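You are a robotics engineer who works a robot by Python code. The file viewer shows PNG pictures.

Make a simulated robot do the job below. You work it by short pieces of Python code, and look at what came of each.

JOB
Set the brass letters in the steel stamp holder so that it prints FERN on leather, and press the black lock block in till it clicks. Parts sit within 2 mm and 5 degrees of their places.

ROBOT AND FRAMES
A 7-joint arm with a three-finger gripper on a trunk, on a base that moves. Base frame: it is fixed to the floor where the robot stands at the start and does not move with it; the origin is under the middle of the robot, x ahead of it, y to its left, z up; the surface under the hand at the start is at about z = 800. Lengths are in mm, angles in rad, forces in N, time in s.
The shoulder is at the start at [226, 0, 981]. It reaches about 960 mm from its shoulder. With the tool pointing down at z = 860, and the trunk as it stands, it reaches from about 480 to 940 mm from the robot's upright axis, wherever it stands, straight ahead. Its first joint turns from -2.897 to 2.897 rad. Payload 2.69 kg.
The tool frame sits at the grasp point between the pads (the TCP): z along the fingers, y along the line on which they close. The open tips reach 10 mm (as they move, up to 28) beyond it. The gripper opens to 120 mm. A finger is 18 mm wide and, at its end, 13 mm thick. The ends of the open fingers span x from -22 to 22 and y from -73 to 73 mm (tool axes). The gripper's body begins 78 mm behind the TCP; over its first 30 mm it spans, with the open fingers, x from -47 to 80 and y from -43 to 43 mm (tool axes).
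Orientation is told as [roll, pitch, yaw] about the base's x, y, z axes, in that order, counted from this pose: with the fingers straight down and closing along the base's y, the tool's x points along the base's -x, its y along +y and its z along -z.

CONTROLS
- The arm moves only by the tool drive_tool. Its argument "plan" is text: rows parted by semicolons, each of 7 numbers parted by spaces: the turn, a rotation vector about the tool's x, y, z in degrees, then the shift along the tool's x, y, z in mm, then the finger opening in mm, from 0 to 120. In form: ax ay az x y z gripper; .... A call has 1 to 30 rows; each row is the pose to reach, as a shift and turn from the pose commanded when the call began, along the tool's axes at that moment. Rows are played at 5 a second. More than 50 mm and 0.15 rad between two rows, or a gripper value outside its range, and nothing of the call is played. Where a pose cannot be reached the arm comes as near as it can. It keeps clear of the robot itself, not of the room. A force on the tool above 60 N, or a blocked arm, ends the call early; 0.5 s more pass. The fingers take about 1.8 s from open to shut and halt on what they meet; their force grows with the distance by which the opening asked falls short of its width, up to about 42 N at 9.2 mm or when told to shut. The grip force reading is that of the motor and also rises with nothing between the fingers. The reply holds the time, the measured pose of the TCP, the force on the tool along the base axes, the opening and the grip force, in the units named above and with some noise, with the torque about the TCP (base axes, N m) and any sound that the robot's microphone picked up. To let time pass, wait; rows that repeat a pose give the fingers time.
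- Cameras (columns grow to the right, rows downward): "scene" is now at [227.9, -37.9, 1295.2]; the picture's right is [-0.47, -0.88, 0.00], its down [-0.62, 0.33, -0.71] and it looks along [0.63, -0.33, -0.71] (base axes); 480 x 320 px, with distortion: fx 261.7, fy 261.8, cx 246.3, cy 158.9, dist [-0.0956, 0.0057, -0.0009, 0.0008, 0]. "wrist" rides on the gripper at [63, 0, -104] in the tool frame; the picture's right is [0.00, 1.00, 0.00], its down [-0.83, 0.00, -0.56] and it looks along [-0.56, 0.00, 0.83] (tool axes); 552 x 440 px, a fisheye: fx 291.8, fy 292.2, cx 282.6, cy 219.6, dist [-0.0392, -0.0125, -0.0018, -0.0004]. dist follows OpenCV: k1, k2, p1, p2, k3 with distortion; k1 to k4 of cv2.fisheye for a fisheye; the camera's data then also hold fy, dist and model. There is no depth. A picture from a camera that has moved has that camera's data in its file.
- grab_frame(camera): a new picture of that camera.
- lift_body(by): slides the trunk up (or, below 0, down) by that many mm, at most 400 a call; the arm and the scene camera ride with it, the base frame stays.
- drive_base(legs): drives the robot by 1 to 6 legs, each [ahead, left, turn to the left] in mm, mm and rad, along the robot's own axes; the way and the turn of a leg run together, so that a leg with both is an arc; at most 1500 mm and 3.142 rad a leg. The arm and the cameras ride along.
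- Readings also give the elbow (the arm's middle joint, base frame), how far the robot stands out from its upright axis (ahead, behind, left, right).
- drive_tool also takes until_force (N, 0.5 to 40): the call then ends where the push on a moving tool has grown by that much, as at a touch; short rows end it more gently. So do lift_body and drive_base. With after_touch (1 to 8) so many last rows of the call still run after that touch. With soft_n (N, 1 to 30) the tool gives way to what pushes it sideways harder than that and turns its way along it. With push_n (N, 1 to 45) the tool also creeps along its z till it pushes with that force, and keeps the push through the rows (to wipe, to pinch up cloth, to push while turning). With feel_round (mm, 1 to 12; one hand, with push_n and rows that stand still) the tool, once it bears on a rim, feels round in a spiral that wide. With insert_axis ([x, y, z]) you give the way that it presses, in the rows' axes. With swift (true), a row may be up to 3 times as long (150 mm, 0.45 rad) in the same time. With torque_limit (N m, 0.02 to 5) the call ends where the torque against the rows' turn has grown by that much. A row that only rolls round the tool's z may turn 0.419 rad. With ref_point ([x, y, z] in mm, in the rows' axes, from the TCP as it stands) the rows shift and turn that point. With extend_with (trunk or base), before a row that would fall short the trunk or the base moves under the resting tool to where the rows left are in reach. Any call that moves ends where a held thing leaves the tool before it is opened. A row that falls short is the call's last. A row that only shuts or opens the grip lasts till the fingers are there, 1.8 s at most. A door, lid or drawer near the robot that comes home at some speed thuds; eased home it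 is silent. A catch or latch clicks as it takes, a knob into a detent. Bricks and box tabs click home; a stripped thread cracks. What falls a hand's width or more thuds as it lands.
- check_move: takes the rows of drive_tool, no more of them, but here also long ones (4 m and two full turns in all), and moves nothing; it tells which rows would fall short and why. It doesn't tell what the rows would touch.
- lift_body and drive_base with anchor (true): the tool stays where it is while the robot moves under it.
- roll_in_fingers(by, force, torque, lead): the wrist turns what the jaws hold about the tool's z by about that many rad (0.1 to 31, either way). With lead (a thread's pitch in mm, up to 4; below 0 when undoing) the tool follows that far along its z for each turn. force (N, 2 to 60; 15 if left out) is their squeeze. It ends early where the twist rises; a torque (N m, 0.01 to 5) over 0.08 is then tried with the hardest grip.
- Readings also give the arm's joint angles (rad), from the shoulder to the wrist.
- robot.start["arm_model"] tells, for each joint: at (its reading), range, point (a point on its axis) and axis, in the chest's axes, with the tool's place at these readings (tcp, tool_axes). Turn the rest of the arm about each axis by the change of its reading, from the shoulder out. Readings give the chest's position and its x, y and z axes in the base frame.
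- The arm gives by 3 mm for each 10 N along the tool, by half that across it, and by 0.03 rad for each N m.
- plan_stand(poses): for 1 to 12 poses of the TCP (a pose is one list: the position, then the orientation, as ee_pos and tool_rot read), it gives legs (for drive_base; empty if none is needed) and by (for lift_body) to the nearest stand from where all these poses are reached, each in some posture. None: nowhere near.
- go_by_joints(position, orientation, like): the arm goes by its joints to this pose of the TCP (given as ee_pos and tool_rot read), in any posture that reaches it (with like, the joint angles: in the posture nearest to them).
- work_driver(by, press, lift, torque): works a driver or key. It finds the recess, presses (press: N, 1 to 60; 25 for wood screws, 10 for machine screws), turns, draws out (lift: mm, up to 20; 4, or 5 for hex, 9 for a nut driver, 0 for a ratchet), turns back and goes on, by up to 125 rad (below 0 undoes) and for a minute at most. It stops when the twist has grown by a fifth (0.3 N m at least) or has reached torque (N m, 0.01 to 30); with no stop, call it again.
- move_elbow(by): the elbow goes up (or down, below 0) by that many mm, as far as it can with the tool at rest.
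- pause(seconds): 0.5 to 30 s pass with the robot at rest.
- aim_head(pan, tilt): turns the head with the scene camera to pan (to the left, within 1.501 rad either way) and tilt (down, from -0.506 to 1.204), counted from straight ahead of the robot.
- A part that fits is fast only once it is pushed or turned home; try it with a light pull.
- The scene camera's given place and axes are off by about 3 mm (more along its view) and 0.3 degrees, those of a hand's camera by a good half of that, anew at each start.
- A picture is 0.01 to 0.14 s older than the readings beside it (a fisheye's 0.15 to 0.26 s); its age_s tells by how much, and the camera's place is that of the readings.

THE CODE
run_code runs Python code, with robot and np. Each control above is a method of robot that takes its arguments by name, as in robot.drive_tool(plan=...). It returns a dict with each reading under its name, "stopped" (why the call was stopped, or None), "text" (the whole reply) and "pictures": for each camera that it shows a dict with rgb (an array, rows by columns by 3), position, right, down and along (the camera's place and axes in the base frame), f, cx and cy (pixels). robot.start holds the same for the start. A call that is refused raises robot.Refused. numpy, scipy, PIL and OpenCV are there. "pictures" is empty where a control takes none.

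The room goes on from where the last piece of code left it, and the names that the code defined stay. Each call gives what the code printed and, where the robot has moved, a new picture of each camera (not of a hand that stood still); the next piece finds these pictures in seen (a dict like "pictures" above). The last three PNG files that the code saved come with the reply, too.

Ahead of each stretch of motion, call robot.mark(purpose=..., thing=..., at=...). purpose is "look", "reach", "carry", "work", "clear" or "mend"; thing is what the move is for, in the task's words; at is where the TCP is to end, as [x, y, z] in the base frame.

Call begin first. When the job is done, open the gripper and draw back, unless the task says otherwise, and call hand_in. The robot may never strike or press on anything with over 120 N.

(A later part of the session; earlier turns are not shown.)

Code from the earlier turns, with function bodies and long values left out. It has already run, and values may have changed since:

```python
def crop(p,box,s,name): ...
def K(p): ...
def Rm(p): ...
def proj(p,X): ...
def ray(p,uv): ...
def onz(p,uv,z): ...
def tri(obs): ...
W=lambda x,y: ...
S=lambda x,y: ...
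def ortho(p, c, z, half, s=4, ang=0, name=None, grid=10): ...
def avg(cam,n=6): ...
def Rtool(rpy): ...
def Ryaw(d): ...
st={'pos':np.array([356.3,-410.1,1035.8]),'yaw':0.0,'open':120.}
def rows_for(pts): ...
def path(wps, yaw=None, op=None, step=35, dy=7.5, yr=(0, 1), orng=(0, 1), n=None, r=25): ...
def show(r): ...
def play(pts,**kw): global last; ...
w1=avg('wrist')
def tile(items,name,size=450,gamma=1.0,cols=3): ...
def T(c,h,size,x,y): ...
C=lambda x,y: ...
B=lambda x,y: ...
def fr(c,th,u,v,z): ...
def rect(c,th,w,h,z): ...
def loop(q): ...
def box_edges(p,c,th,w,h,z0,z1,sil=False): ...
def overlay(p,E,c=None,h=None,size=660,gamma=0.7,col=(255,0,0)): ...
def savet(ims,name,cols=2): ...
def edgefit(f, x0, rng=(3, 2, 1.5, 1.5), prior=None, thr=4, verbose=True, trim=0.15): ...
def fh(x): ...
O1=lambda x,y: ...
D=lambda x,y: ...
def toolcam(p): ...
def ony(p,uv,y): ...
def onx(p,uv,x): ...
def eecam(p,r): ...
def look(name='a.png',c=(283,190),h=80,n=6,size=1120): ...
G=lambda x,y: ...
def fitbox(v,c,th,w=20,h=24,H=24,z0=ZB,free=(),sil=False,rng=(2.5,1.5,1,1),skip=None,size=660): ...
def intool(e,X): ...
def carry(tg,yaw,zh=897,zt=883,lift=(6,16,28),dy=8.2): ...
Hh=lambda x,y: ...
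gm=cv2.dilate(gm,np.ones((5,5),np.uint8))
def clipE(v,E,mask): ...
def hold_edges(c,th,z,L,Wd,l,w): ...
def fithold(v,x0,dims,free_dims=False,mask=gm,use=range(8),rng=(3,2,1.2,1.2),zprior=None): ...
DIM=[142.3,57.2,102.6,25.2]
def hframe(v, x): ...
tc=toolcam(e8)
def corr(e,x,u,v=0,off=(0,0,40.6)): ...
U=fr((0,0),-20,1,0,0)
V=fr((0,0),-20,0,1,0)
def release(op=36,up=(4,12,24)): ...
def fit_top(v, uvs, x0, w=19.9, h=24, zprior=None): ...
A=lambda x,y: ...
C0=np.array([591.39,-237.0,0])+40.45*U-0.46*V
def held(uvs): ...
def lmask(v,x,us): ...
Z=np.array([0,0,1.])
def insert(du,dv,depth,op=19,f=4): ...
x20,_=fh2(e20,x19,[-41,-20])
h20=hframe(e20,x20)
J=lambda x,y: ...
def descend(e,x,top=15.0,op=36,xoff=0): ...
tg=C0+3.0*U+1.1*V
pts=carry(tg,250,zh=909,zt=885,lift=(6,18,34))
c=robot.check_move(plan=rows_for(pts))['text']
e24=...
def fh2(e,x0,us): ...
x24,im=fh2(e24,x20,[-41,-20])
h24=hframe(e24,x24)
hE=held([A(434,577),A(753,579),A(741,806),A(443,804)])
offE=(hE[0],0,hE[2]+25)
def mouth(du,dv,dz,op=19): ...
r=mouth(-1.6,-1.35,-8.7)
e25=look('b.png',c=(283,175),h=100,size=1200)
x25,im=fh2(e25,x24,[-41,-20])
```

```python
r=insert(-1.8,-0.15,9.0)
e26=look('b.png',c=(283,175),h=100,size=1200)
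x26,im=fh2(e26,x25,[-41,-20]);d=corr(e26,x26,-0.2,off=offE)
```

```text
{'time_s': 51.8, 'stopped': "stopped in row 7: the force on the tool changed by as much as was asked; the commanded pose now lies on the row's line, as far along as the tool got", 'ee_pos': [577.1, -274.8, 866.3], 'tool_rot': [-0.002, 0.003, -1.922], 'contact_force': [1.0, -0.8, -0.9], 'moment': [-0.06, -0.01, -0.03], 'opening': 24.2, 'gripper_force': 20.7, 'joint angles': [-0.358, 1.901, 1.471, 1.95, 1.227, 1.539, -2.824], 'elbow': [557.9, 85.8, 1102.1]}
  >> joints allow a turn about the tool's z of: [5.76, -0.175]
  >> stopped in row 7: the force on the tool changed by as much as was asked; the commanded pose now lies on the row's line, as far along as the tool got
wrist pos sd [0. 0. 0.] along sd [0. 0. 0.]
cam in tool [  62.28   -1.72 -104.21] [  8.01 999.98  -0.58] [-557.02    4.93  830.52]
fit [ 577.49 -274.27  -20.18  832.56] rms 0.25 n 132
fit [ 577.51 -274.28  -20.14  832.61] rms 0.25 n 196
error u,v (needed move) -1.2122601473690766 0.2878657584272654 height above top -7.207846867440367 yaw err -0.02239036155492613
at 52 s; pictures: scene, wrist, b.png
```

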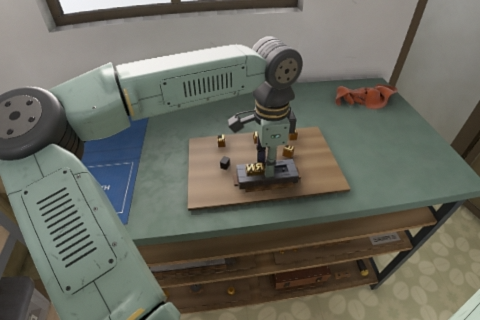

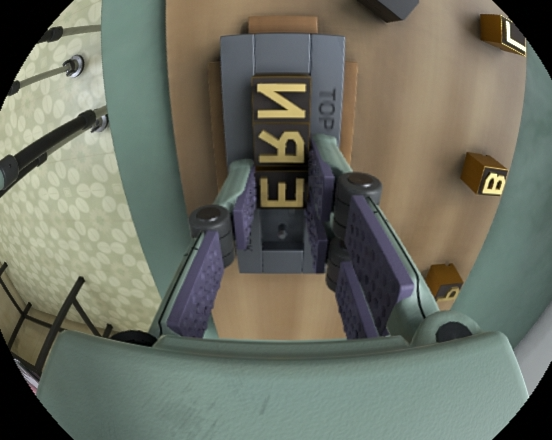

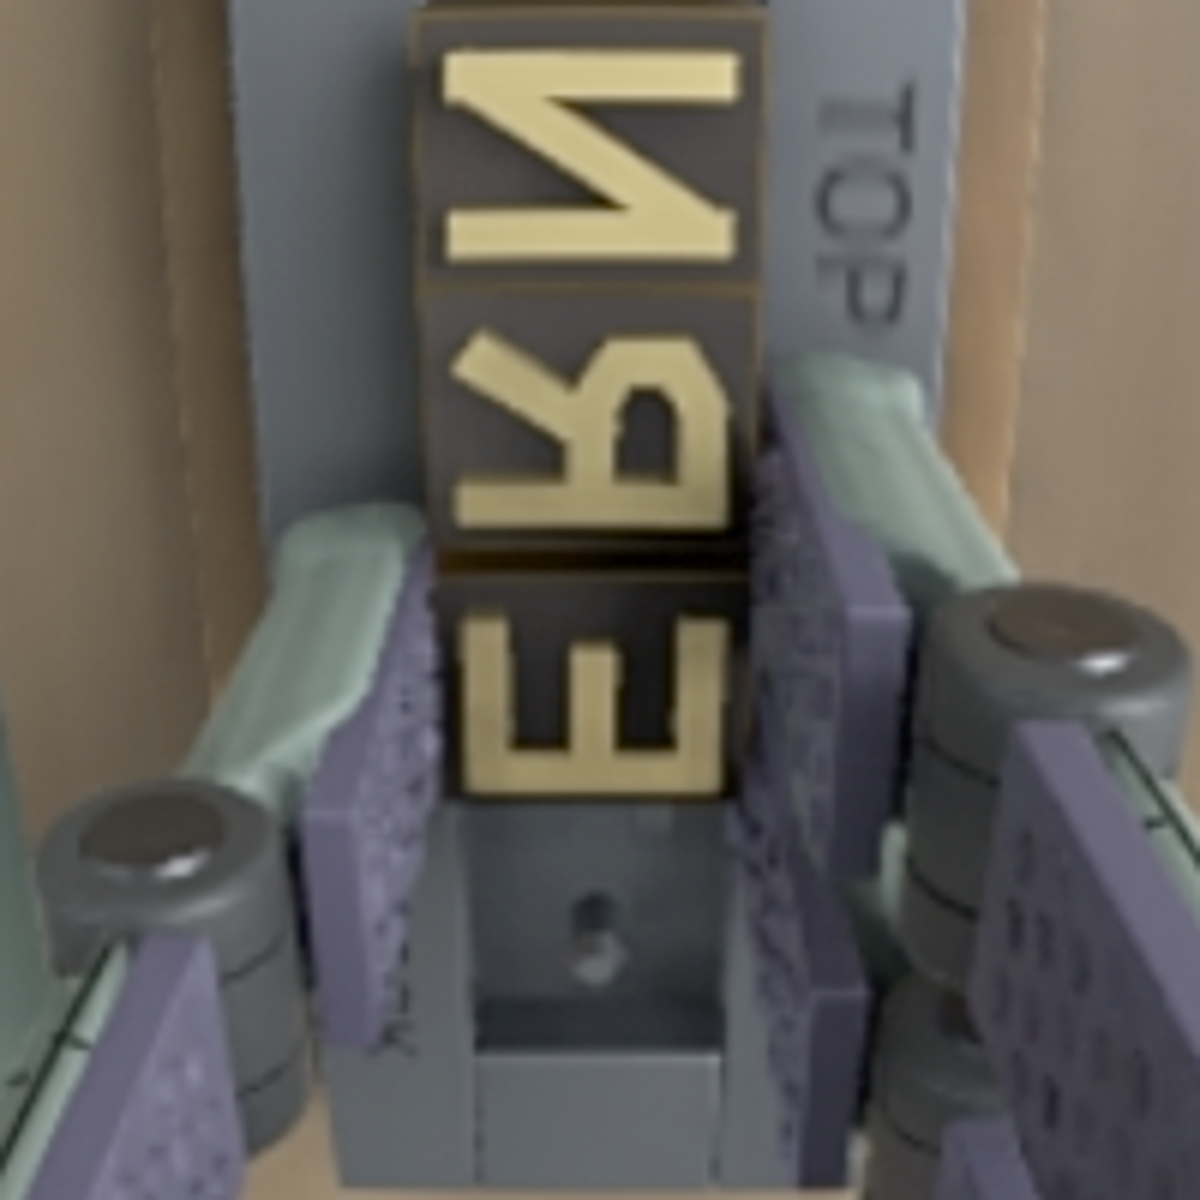

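```python
p=st['pos']-1.1*U+0.15*V
r=play([(p,250,19)]*3)
e27=look('b.png',c=(283,175),h=100,size=1200)
x27,im=fh2(e27,x26,[-41,-20]);d=corr(e27,x27,-0.2,off=offE)
qF=onz(w1,[T((225,165),26,450,*xy) for xy in[(55,320),(178,108),(368,228),(222,428)]],833);print('F',qF.mean(0),[np.degrees(np.arctan2(*(qF[(i+1)%4]-qF[i])[1::-1])).round(1) for i in range(4)])
```

```text
{'time_s': 52.5, 'stopped': None, 'ee_pos': [577.2, -274.4, 866.7], 'tool_rot': [0.001, 0.0, -1.921], 'contact_force': [2.0, -1.7, -0.2], 'moment': [-0.04, -0.02, -0.07], 'opening': 24.2, 'gripper_force': 21.0, 'joint angles': [-0.361, 1.901, 1.471, 1.955, 1.229, 1.538, -2.824], 'elbow': [555.3, 85.9, 1102.7]}
  >> mean force: [1.15, -2.25, -0.79]
  >> joints allow a turn about the tool's z of: [5.76, -0.175]
cmd {'pos': array([ 577.4 , -273.36,  866.3 ]), 'yaw': 250, 'open': 19}
wrist pos sd [0. 0. 0.] along sd [0. 0. 0.]
cam in tool [  62.95   -1.28 -104.3 ] [  5.4  999.94   1.9 ] [-555.74    1.48  831.4 ]
fit [ 577.44 -274.71  -20.02  833.38] rms 0.31 n 128
fit [ 577.49 -274.72  -19.96  833.18] rms 0.33 n 196
error u,v (needed move) -0.5016145378074446 0.33913152888277587 height above top -7.38042324889625 yaw err 0.10185065442078667
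F [ 616.97 -363.86  833.  ] [np.float64(-143.6), np.float64(124.0), np.float64(33.0), np.float64(-57.6)]
at 53 s; pictures: scene, wrist, b.png
```

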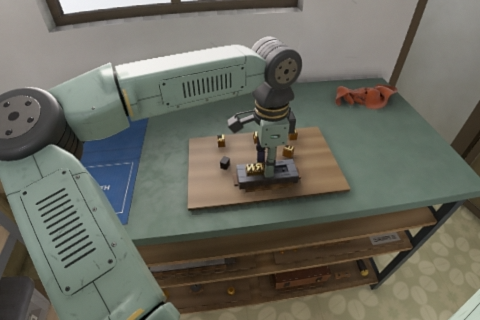

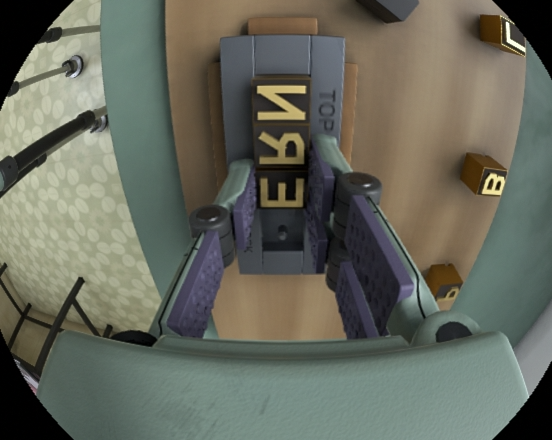

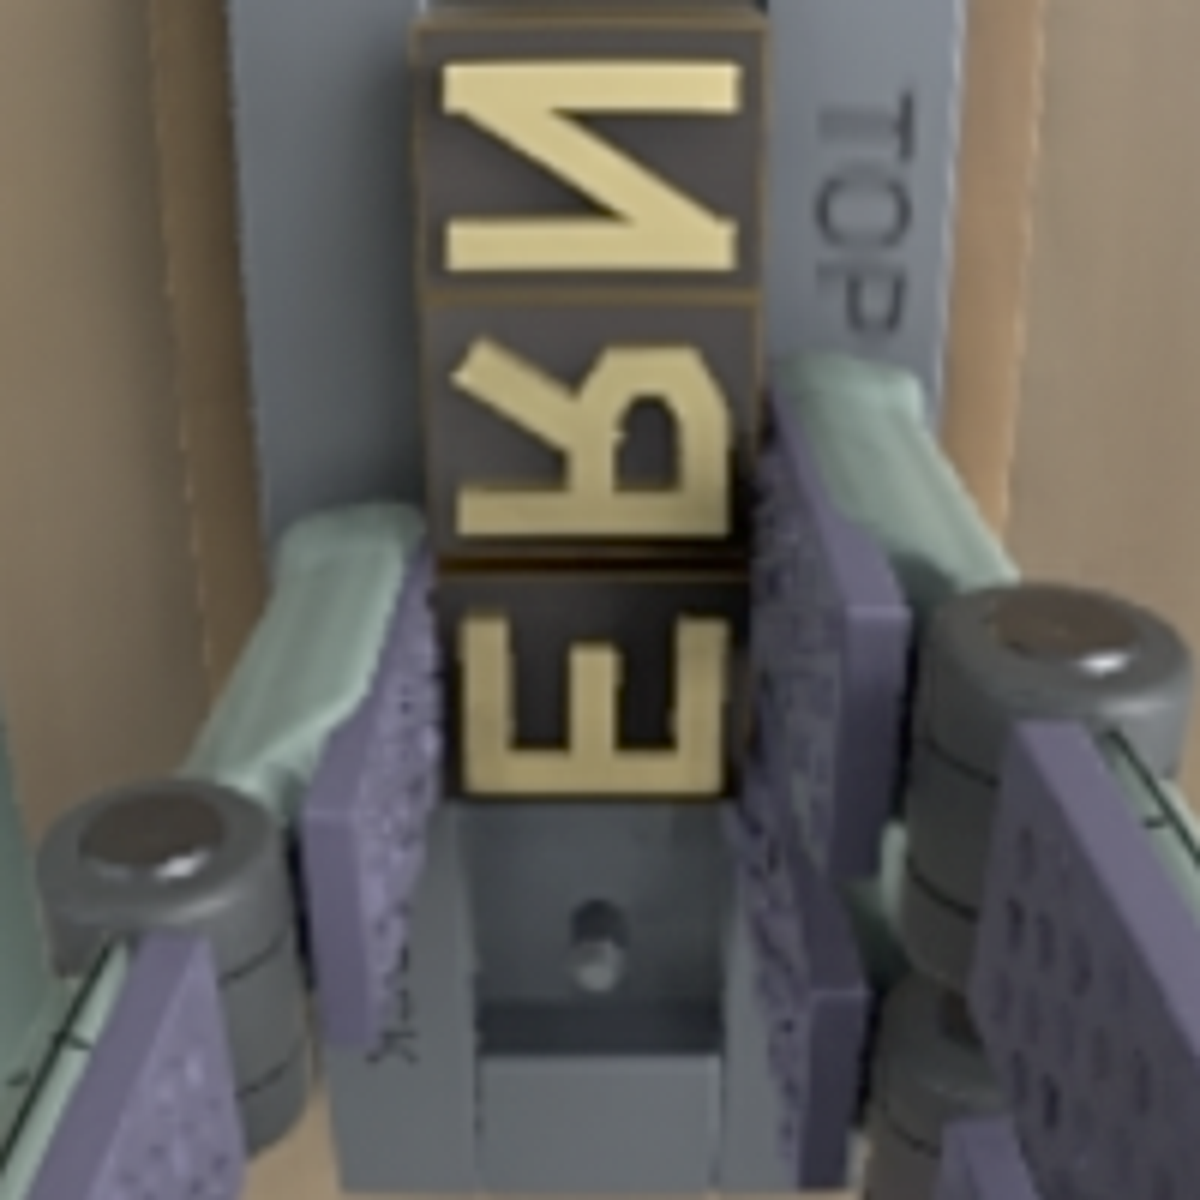

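```python
robot.mark(purpose='clear',thing='brass letter E',at=[577.4,-273.4,891])
r=play(release(up=(5,14,25)))
e28=look('a.png',c=(283,140),h=75,size=1200)
cF=np.array([616.3,-364.8])
robot.mark(purpose='reach',thing='brass letter F',at=[*map(float,cF),849])
pts=path([st['pos']+[8,-18,5],(*cF,894),(*cF,873)],yaw=124,op=36,dy=8.2,step=28,r=18)
r=play(pts+[pts[-1]]*2)
e29=look('b.png')
```

```text
{'time_s': 54.2, 'stopped': None, 'ee_pos': [577.8, -272.5, 890.9], 'tool_rot': [0.001, 0.0, -1.921], 'contact_force': [0.0, -0.2, -0.3], 'moment': [0.04, 0.03, -0.02], 'opening': 35.7, 'gripper_force': 0.0, 'joint angles': [-0.368, 1.93, 1.428, 1.932, 1.185, 1.571, -2.81], 'elbow': [548.7, 87.2, 1111.1]}
  >> joints allow a turn about the tool's z of: [5.934, -0.175]
cmd {'pos': array([ 577.4 , -273.36,  891.3 ]), 'yaw': 250, 'open': 36}
wrist pos sd [0. 0. 0.] along sd [0. 0. 0.]
cam in tool [  60.83   -2.42 -106.1 ] [  2.42 999.96   2.3 ] [-555.92   -0.48  831.2 ]
{'time_s': 58.0, 'stopped': None, 'ee_pos': [615.5, -364.1, 872.2], 'tool_rot': [0.0, -0.001, 2.164], 'contact_force': [0.4, -0.6, -0.3], 'moment': [0.01, 0.02, -0.02], 'opening': 35.7, 'gripper_force': 0.0, 'joint angles': [-0.068, 1.724, 1.395, 1.614, 1.408, 1.738, -0.597], 'elbow': [580.9, -11.6, 1046.0]}
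  >> mean force: [-0.38, 0.42, -0.27]
  >> joints allow a turn about the tool's z of: [3.491, -2.443]
cmd {'pos': array([ 616.3, -364.8,  873. ]), 'yaw': np.float64(124.0), 'open': np.float64(36.0)}
wrist pos sd [0. 0. 0.] along sd [0. 0. 0.]
cam in tool [  62.37    1.96 -105.06] [   3.7  1000.02   -0.1 ] [-554.44    2.16  832.25]
at 58 s; pictures: scene, wrist, a.png, b.png
```

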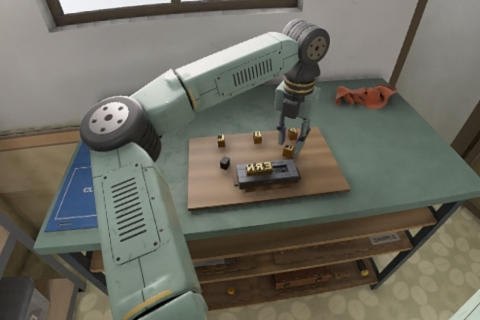

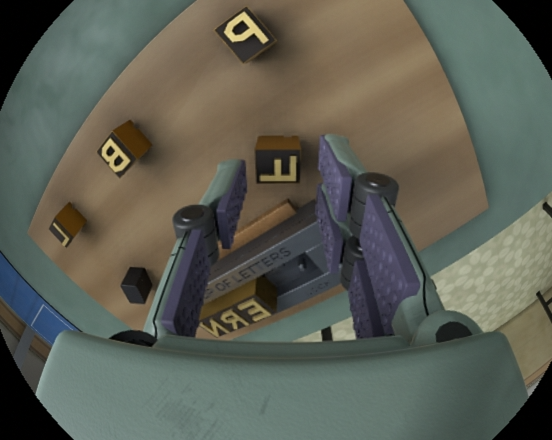

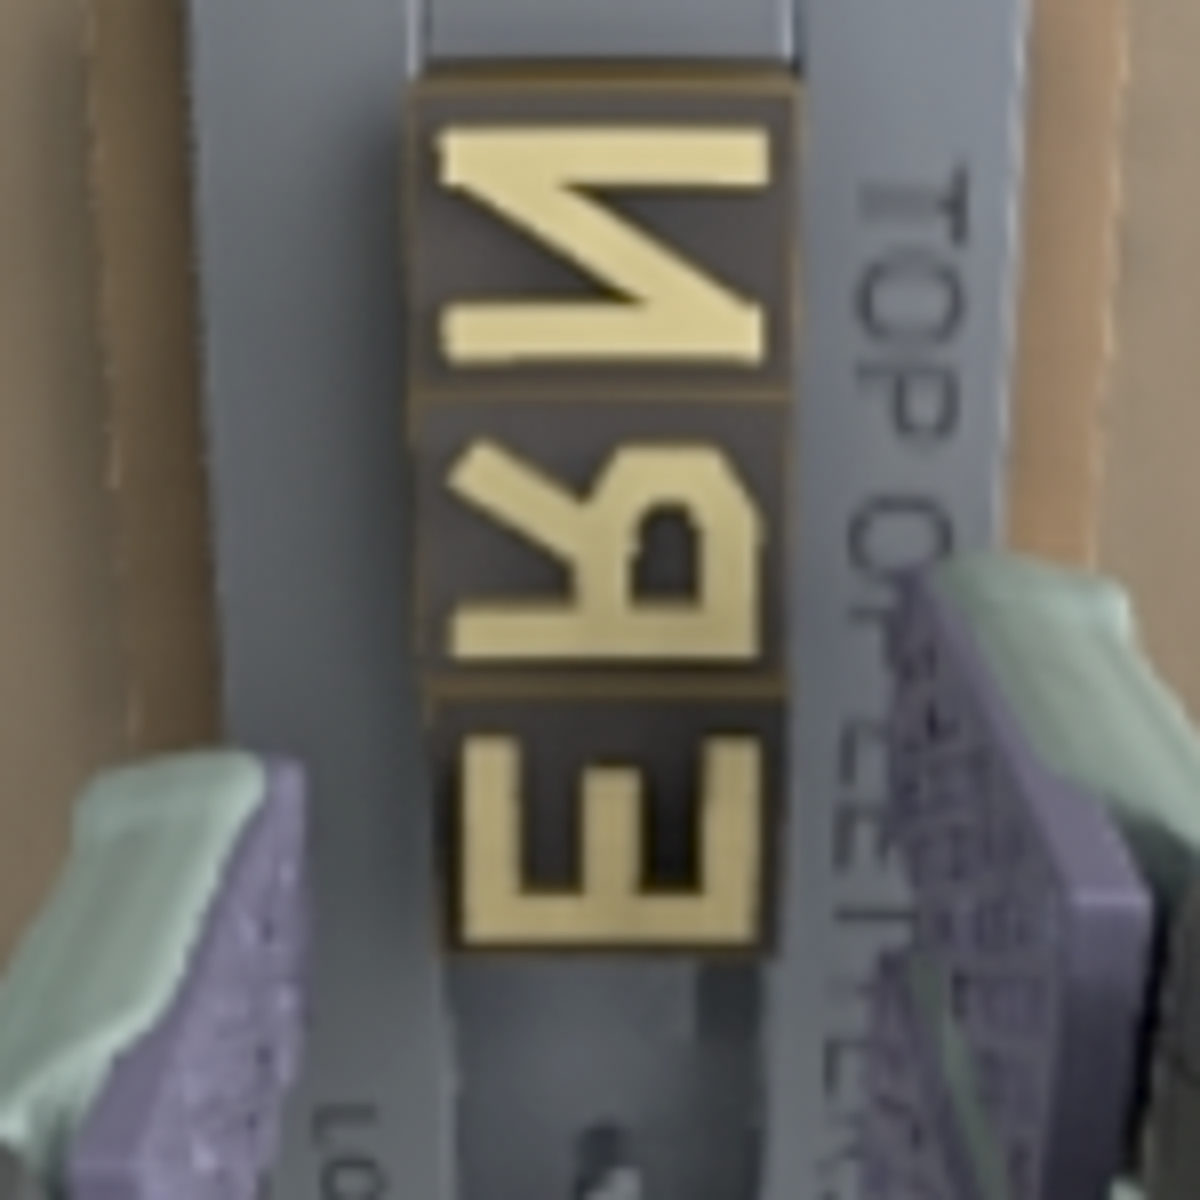

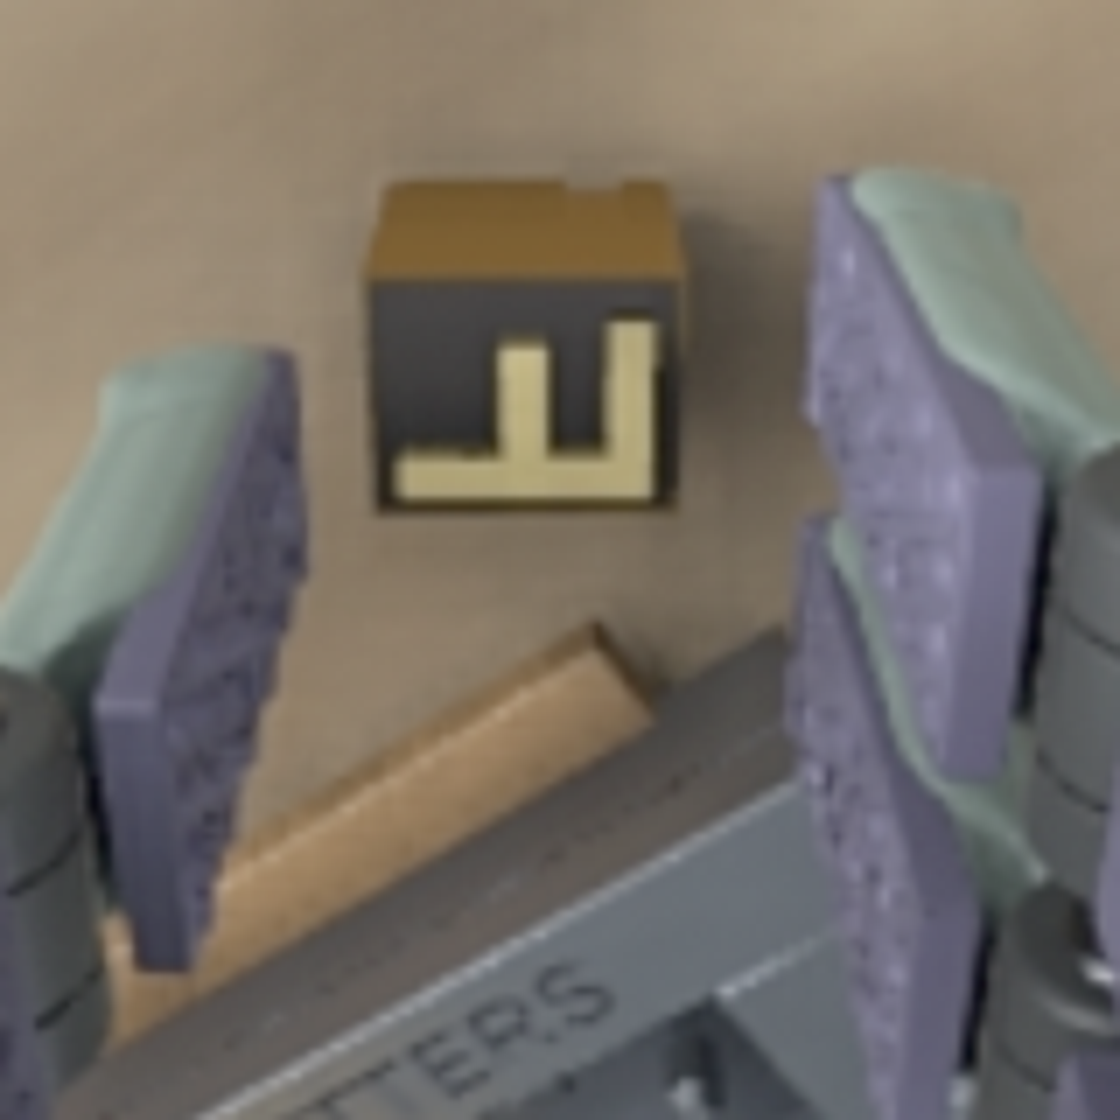

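```python
tile([(e29,(245,300),45)],'a.png',size=1080,gamma=0.6)
xF=fit_top(e29,[G(363,278),G(688,278),G(677,515),G(375,515)],[*cF,214,833],zprior=833.0)
r=descend(e29,xF);e30=look('b.png')
```

```text
top fit [ 618.06 -364.06  213.77  832.68] rms 0.15
[[ 1.44 -2.14 39.52]]
[ 618.86 -364.76  873.  ] 848.480218605163 123.77969376486453
{'time_s': 59.5, 'stopped': None, 'ee_pos': [620.0, -364.2, 849.0], 'tool_rot': [-0.001, 0.0, 2.157], 'contact_force': [-0.3, 0.3, 0.0], 'moment': [0.01, -0.02, 0.02], 'opening': 35.7, 'gripper_force': 0.2, 'joint angles': [-0.073, 1.693, 1.429, 1.627, 1.44, 1.703, -0.586], 'elbow': [586.0, -10.5, 1031.6]}
  >> joints allow a turn about the tool's z of: [3.491, -2.443]
cmd {'pos': array([ 618.86, -364.76,  848.48]), 'yaw': np.float64(123.77969376486453), 'open': 36}
wrist pos sd [0. 0. 0.] along sd [0. 0. 0.]
cam in tool [  62.85    2.14 -104.4 ] [   4.52 1000.06   -1.6 ] [-556.36    3.86  831.  ]
at 60 s; pictures: scene, wrist, a.png, b.png
```

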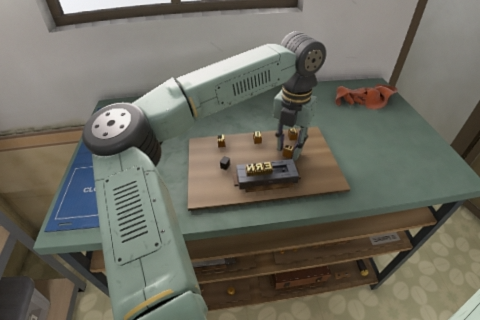

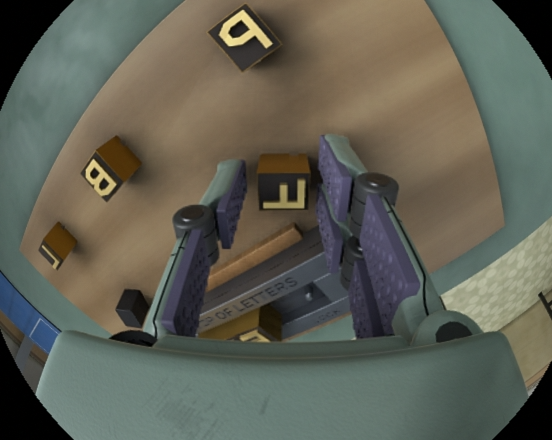

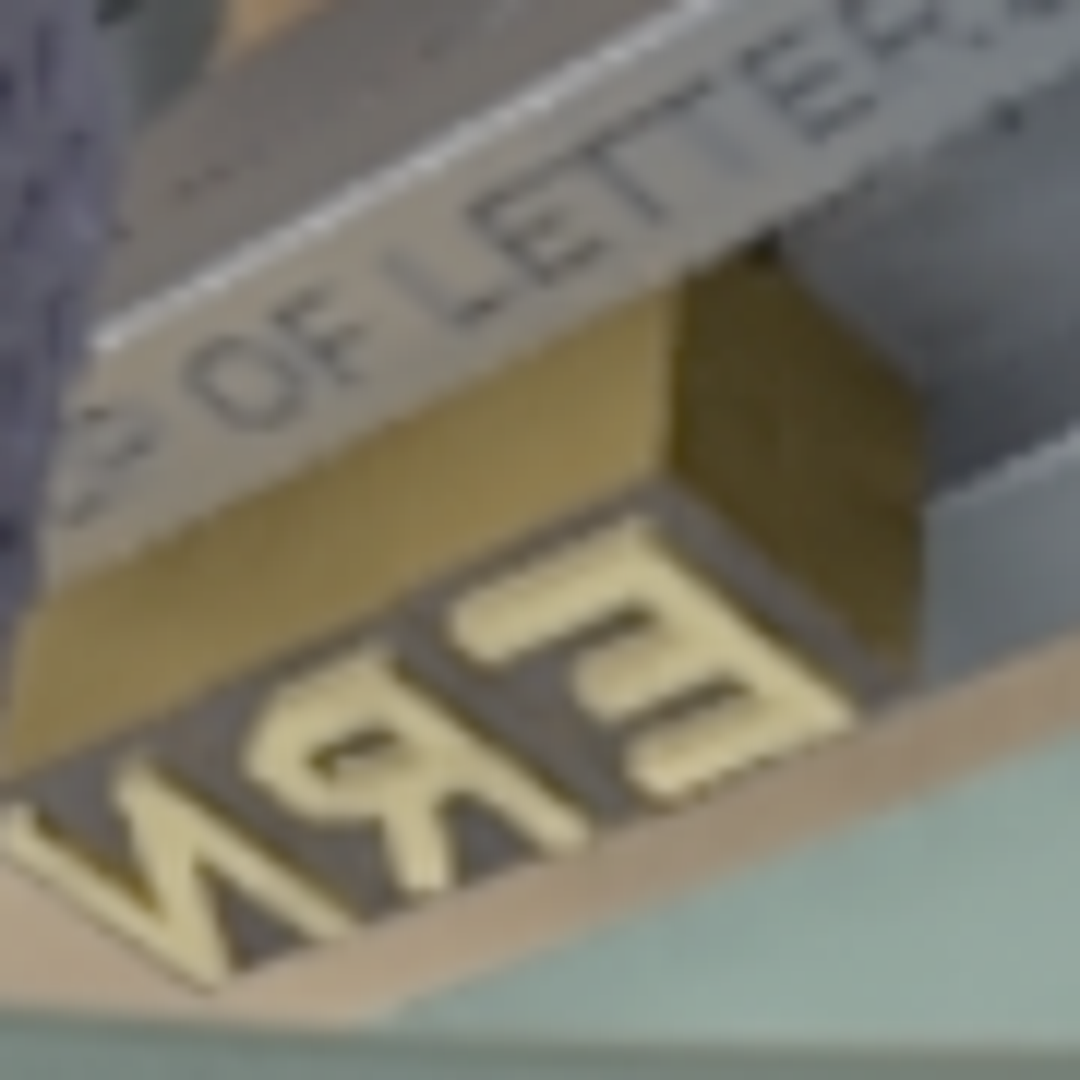

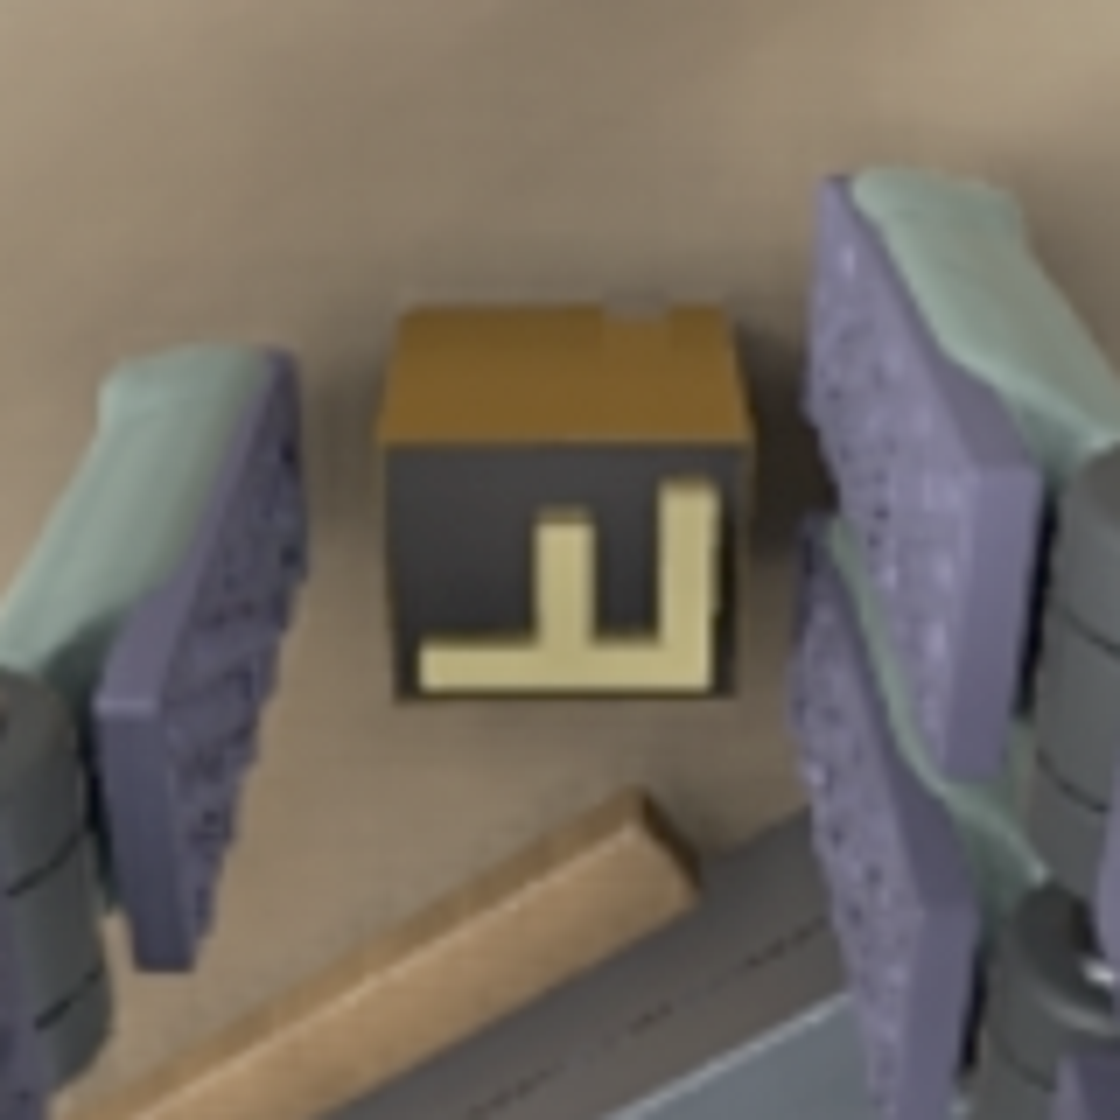

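```python
def carry(tg,yaw,zh=897,zt=883,lift=(6,16,28),dy=8.4,yr=(0,0.82)):
    p0=st['pos'].copy();s0_=dict(st)
    pts=[(p0+[0,0,d],st['yaw'],st['open']) for d in lift]
    st['pos']=pts[-1][0]
    pts+=path([(p0[0],p0[1],zh),(tg[0],tg[1],zh),(tg[0],tg[1],zt)],yaw=yaw,dy=dy,step=28,r=18,yr=yr)
    st.update(s0_);return pts+[pts[-1]]*2
r=play([(st['pos'],st['yaw'],19)]*2)
e31=look('a.png')
assert 22<r['opening']<26
tg=C0+22.6*U+1.1*V
pts=carry(tg,250,zh=907,zt=885)
c=robot.check_move(plan=rows_for(pts))['text'];print(c,len(pts))
if 'every row is in reach' in c:
    robot.mark(purpose='carry',thing='brass letter F',at=[float(tg[0]),float(tg[1]),866])
    r=play(pts);e32=look('b.png',c=(283,175),h=100,size=1200)
```

```text
{'time_s': 60.6, 'stopped': None, 'ee_pos': [619.9, -364.2, 849.0], 'tool_rot': [-0.001, 0.0, 2.157], 'contact_force': [0.5, -0.3, 0.2], 'moment': [-0.04, -0.03, 0.03], 'opening': 24.0, 'gripper_force': 21.0, 'joint angles': [-0.073, 1.693, 1.429, 1.627, 1.44, 1.703, -0.586], 'elbow': [586.0, -10.5, 1031.6]}
  >> mean force: [-0.01, -0.3, 0.19]
  >> joints allow a turn about the tool's z of: [3.491, -2.443]
cmd {'pos': array([ 618.86, -364.76,  848.48]), 'yaw': np.float64(123.77969376486453), 'open': 19}
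wrist pos sd [0. 0. 0.] along sd [0. 0. 0.]
cam in tool [  62.85    2.14 -104.4 ] [   4.43 1000.01   -1.7 ] [-556.36    3.86  830.9 ]
every row is in reach 24
{'time_s': 65.5, 'stopped': None, 'ee_pos': [570.4, -297.1, 883.8], 'tool_rot': [0.0, 0.0, -1.923], 'contact_force': [0.5, -0.5, -1.7], 'moment': [0.0, -0.03, -0.01], 'opening': 24.0, 'gripper_force': 20.7, 'joint angles': [-0.297, 1.932, 1.459, 1.906, 1.192, 1.553, -2.843], 'elbow': [556.6, 64.6, 1114.0]}
  >> mean force: [-0.18, 0.15, -1.71]
  >> joints allow a turn about the tool's z of: [5.934, -0.175]
cmd {'pos': array([ 570.43, -296.47,  885.  ]), 'yaw': np.float64(250.0), 'open': np.float64(19.0)}
wrist pos sd [0. 0. 0.] along sd [0. 0. 0.]
cam in tool [  63.05   -2.08 -104.9 ] [  3.89 999.94   0.7 ] [-555.25    1.54  831.7 ]
at 66 s; pictures: scene, wrist, a.png, b.png
```

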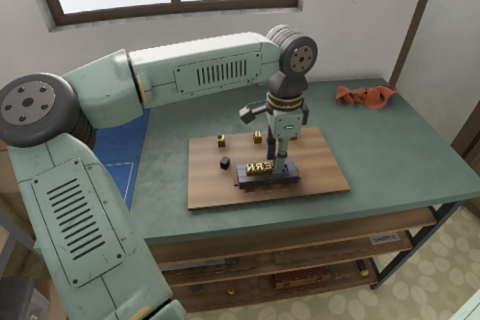

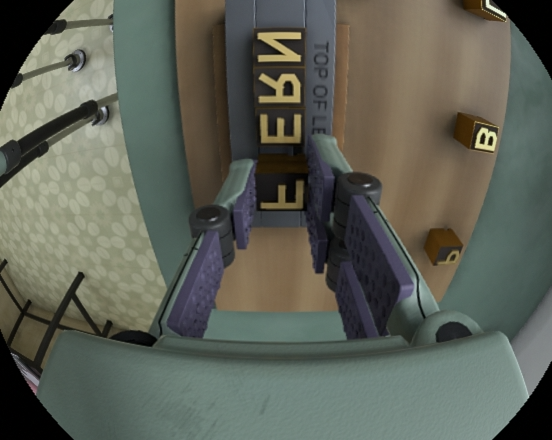

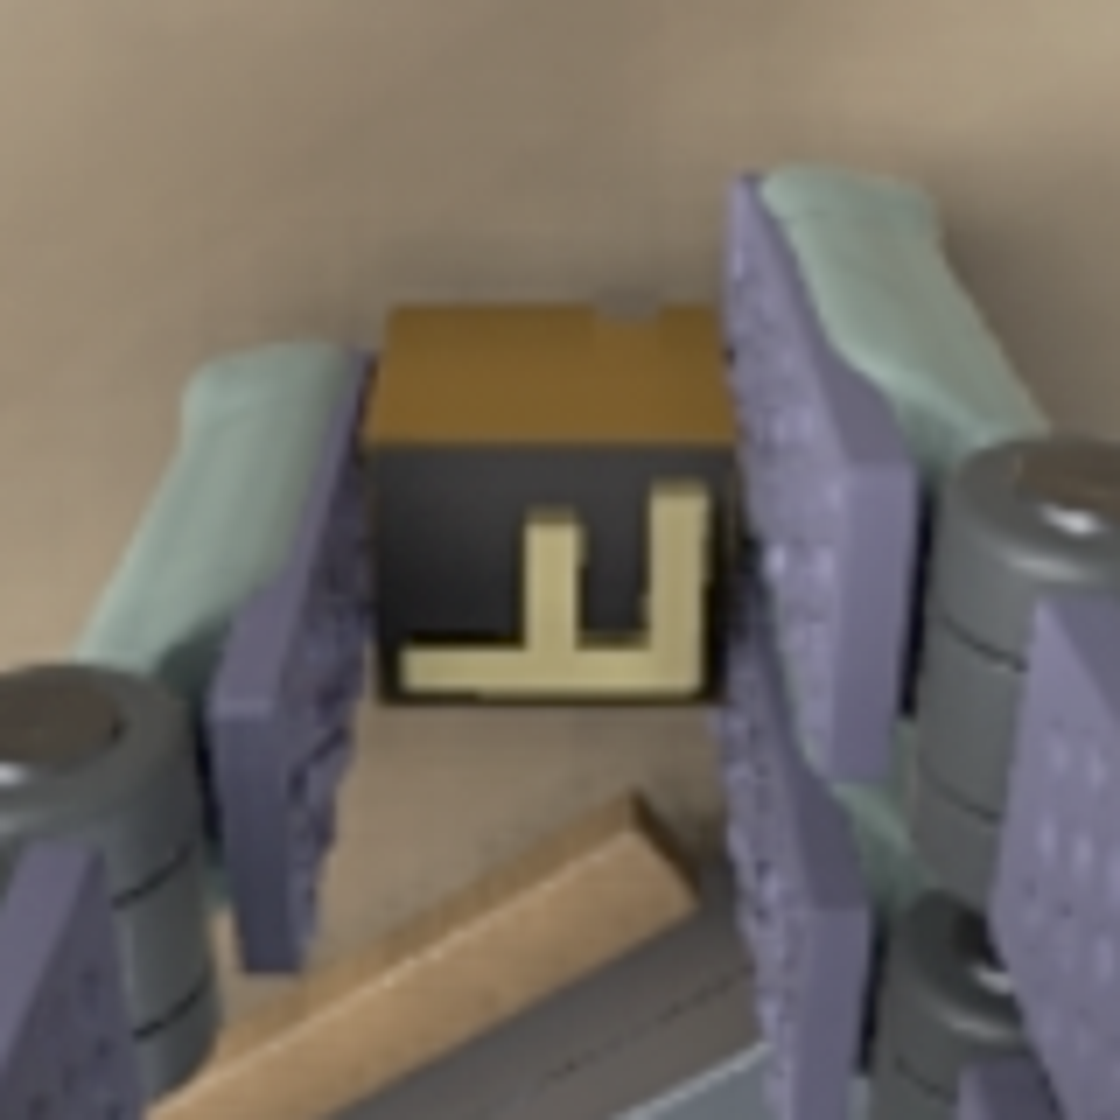

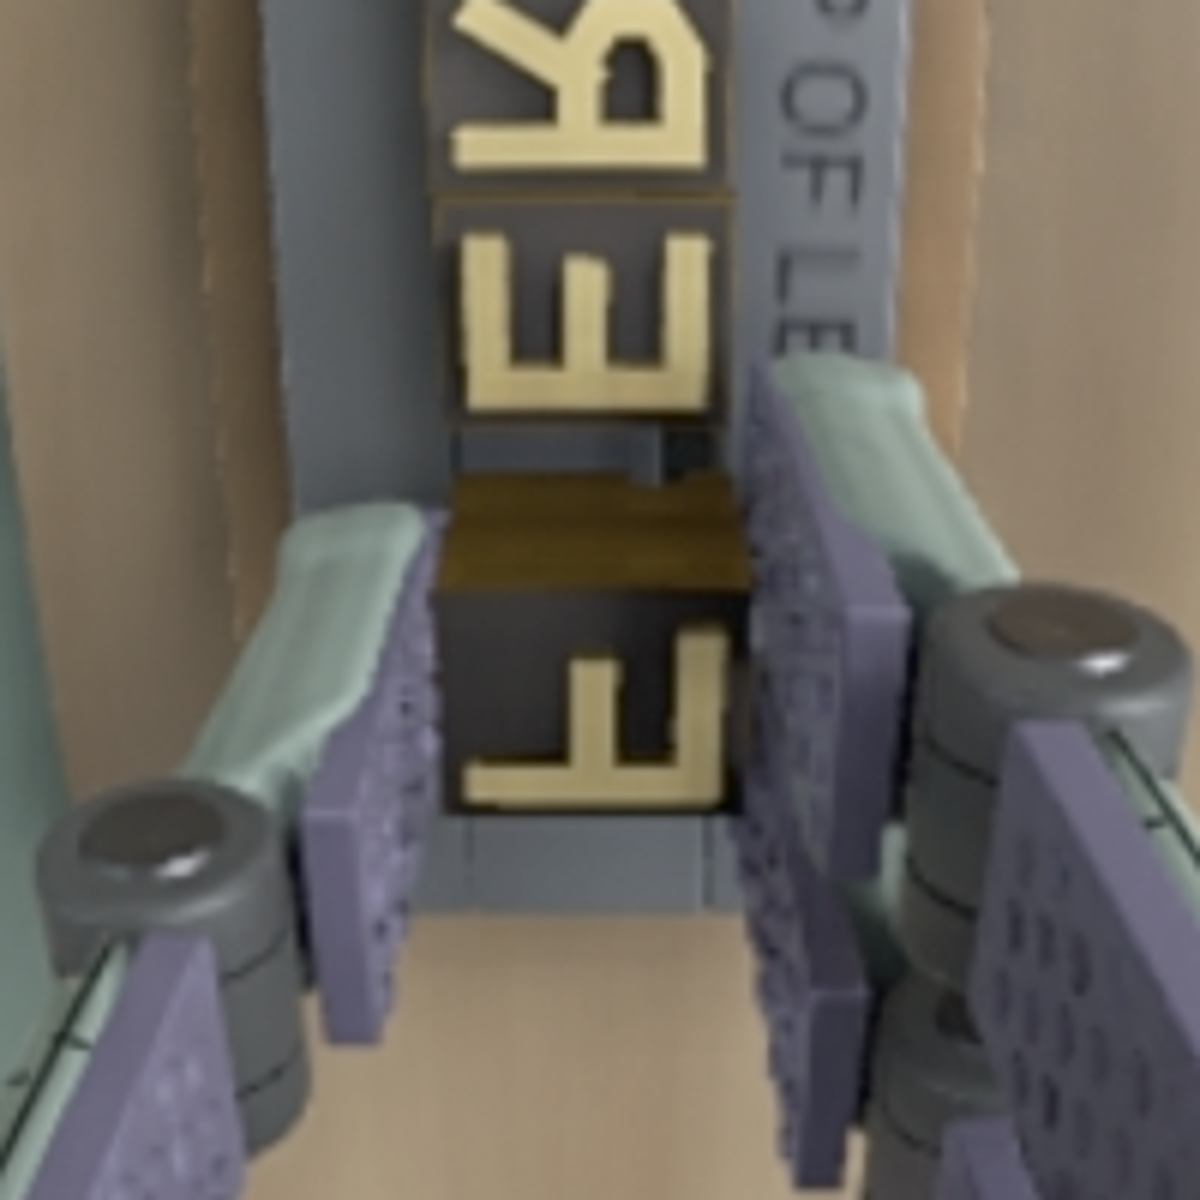

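```python
x28,_=fh2(e28,x27,[-41,-20,0]);h28=hframe(e28,x28);h27=hframe(e27,x27)
J2=lambda x,y:T((283,140),75,1200,x,y)
ZG=19.3
GU=onz(h28,[J2(604,129),J2(604,360),J2(604,658),J2(608,943)],ZG)[:,0];print(GU, onz(h27,[A(590,63),A(590,268),A(592,534),A(594,794)],ZG)[:,0])
def fh3(e,x0,gu=GU,rng=(4,2.5,1.5,1.2),mask=None):
    m=(gm if mask is None else mask).copy();m[:4]=1
    def EE(x):
        return loop(rect(x[:2],x[2],DIM[0],DIM[1],x[3]))+[(fr(x[:2],x[2],u,-8,x[3]+ZG),fr(x[:2],x[2],u,8,x[3]+ZG)) for u in gu]
    cl=clipE(e,EE(x0),m)
    def f(x):
        E=EE(x);return [(e,E[k][0]+a*(E[k][1]-E[k][0]),E[k][0]+b*(E[k][1]-E[k][0])) for k,a,b in cl]
    x=edgefit(f,x0,rng=rng,thr=3);return x,overlay(e,[q[1:] for q in f(x)],size=1200)
x32,im=fh3(e32,x28);savet([im],'a.png');h32=hframe(e32,x32)
hF=held([A(434,589),A(753,590),A(741,816),A(443,815)])
print(onz(tc,[A(455,473),A(731,473)],hF[2]+25))
fit_top(h32,[A(433,199),A(735,199),A(727,430),A(443,430)],[0,0,90,17],zprior=17.7)
print('seams',onz(h32,[A(468,860),A(707,860),A(452,445),A(716,445)],0))
offF=(hF[0],0,hF[2]+25)
d=corr(e32,x32,20.4,off=offF)
```

```text
fit [ 578.47 -273.88  -20.13  832.05] rms 0.23 n 120
fit [ 578.58 -273.94  -19.99  832.11] rms 0.22 n 164
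[-48.66 -33.75 -13.74   6.99] [-48.64 -34.02 -13.89   8.26]
fit [ 577.96 -274.34  -20.17  830.95] rms 0.26 n 179
held [-1.29 -0.07 15.54  0.33] 0.13
[[  8.66 -12.25  40.54]
 [  8.64  11.99  40.54]]
top fit [-0.69 -0.02 89.94 17.85] rms 0.17
seams [[ 64.05 -12.95   0.  ]
 [ 64.05  12.72   0.  ]
 [ 17.07 -12.77   0.  ]
 [ 17.12  12.22   0.  ]]
error u,v (needed move) -4.86017489108219 -0.7516439068050521 height above top 12.313472578200958 yaw err 0.013507468895340935
at 66 s; pictures: a.png
```

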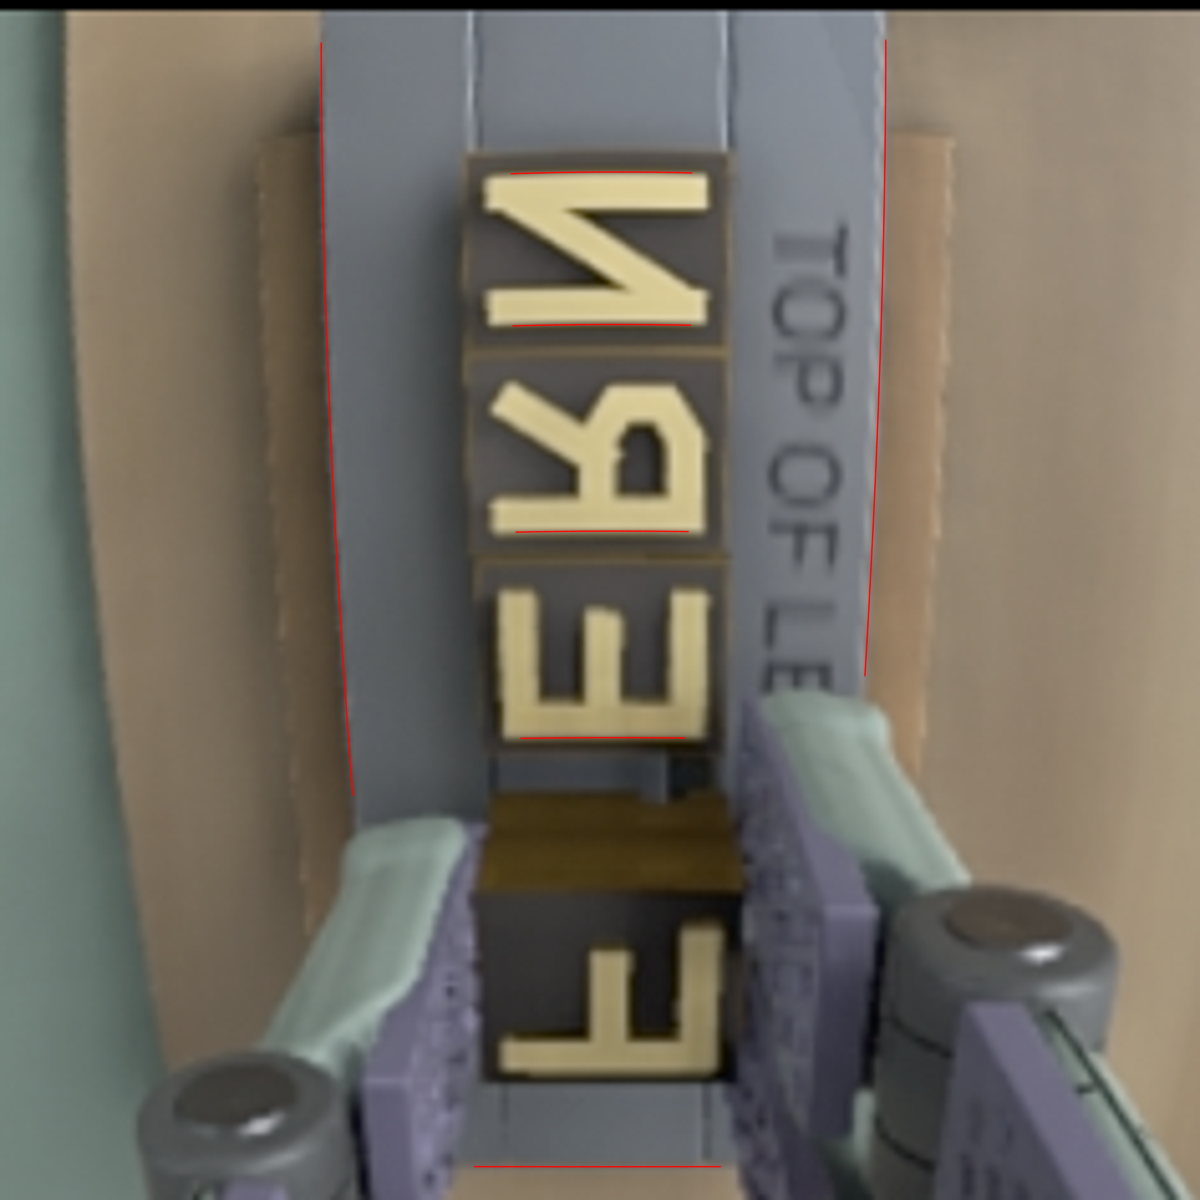

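```python
p=st['pos'].copy()
r=play([(p+u*U+v*V+z*Z,250,19) for u,v,z in[(-2.5,.3,-3.5),(-4.6,.4,-7),(-5.2,.3,-9),(-5.2,-.65,-9),(-5.2,-.65,-9),(-5.2,-.65,-9)]],until_force=4)
e33=look('b.png',c=(283,175),h=100,size=1200)
x33,im=fh3(e33,x32);d=corr(e33,x33,20.2,off=offF)
```

```text
{'time_s': 66.9, 'stopped': None, 'ee_pos': [571.3, -291.1, 875.2], 'tool_rot': [0.0, 0.0, -1.923], 'contact_force': [-0.1, -1.4, -0.9], 'moment': [-0.09, -0.01, 0.0], 'opening': 24.0, 'gripper_force': 20.9, 'joint angles': [-0.312, 1.923, 1.471, 1.922, 1.206, 1.539, -2.84], 'elbow': [556.4, 69.3, 1107.0]}
  >> mean force: [0.07, -1.14, -0.84]
  >> joints allow a turn about the tool's z of: [5.934, -0.175]
cmd {'pos': array([ 571.59, -291.36,  876.  ]), 'yaw': 250, 'open': 19}
wrist pos sd [0. 0. 0.] along sd [0. 0. 0.]
cam in tool [  62.7    -0.14 -105.5 ] [   3.92 1000.04   -1.9 ] [-555.37    3.82  831.6 ]
fit [ 576.79 -273.08  -20.22  831.74] rms 0.34 n 206
error u,v (needed move) 0.1003798666766863 -1.0724833177632818 height above top 2.919246444276723 yaw err -0.03637198638875816
at 67 s; pictures: scene, wrist, b.png
```

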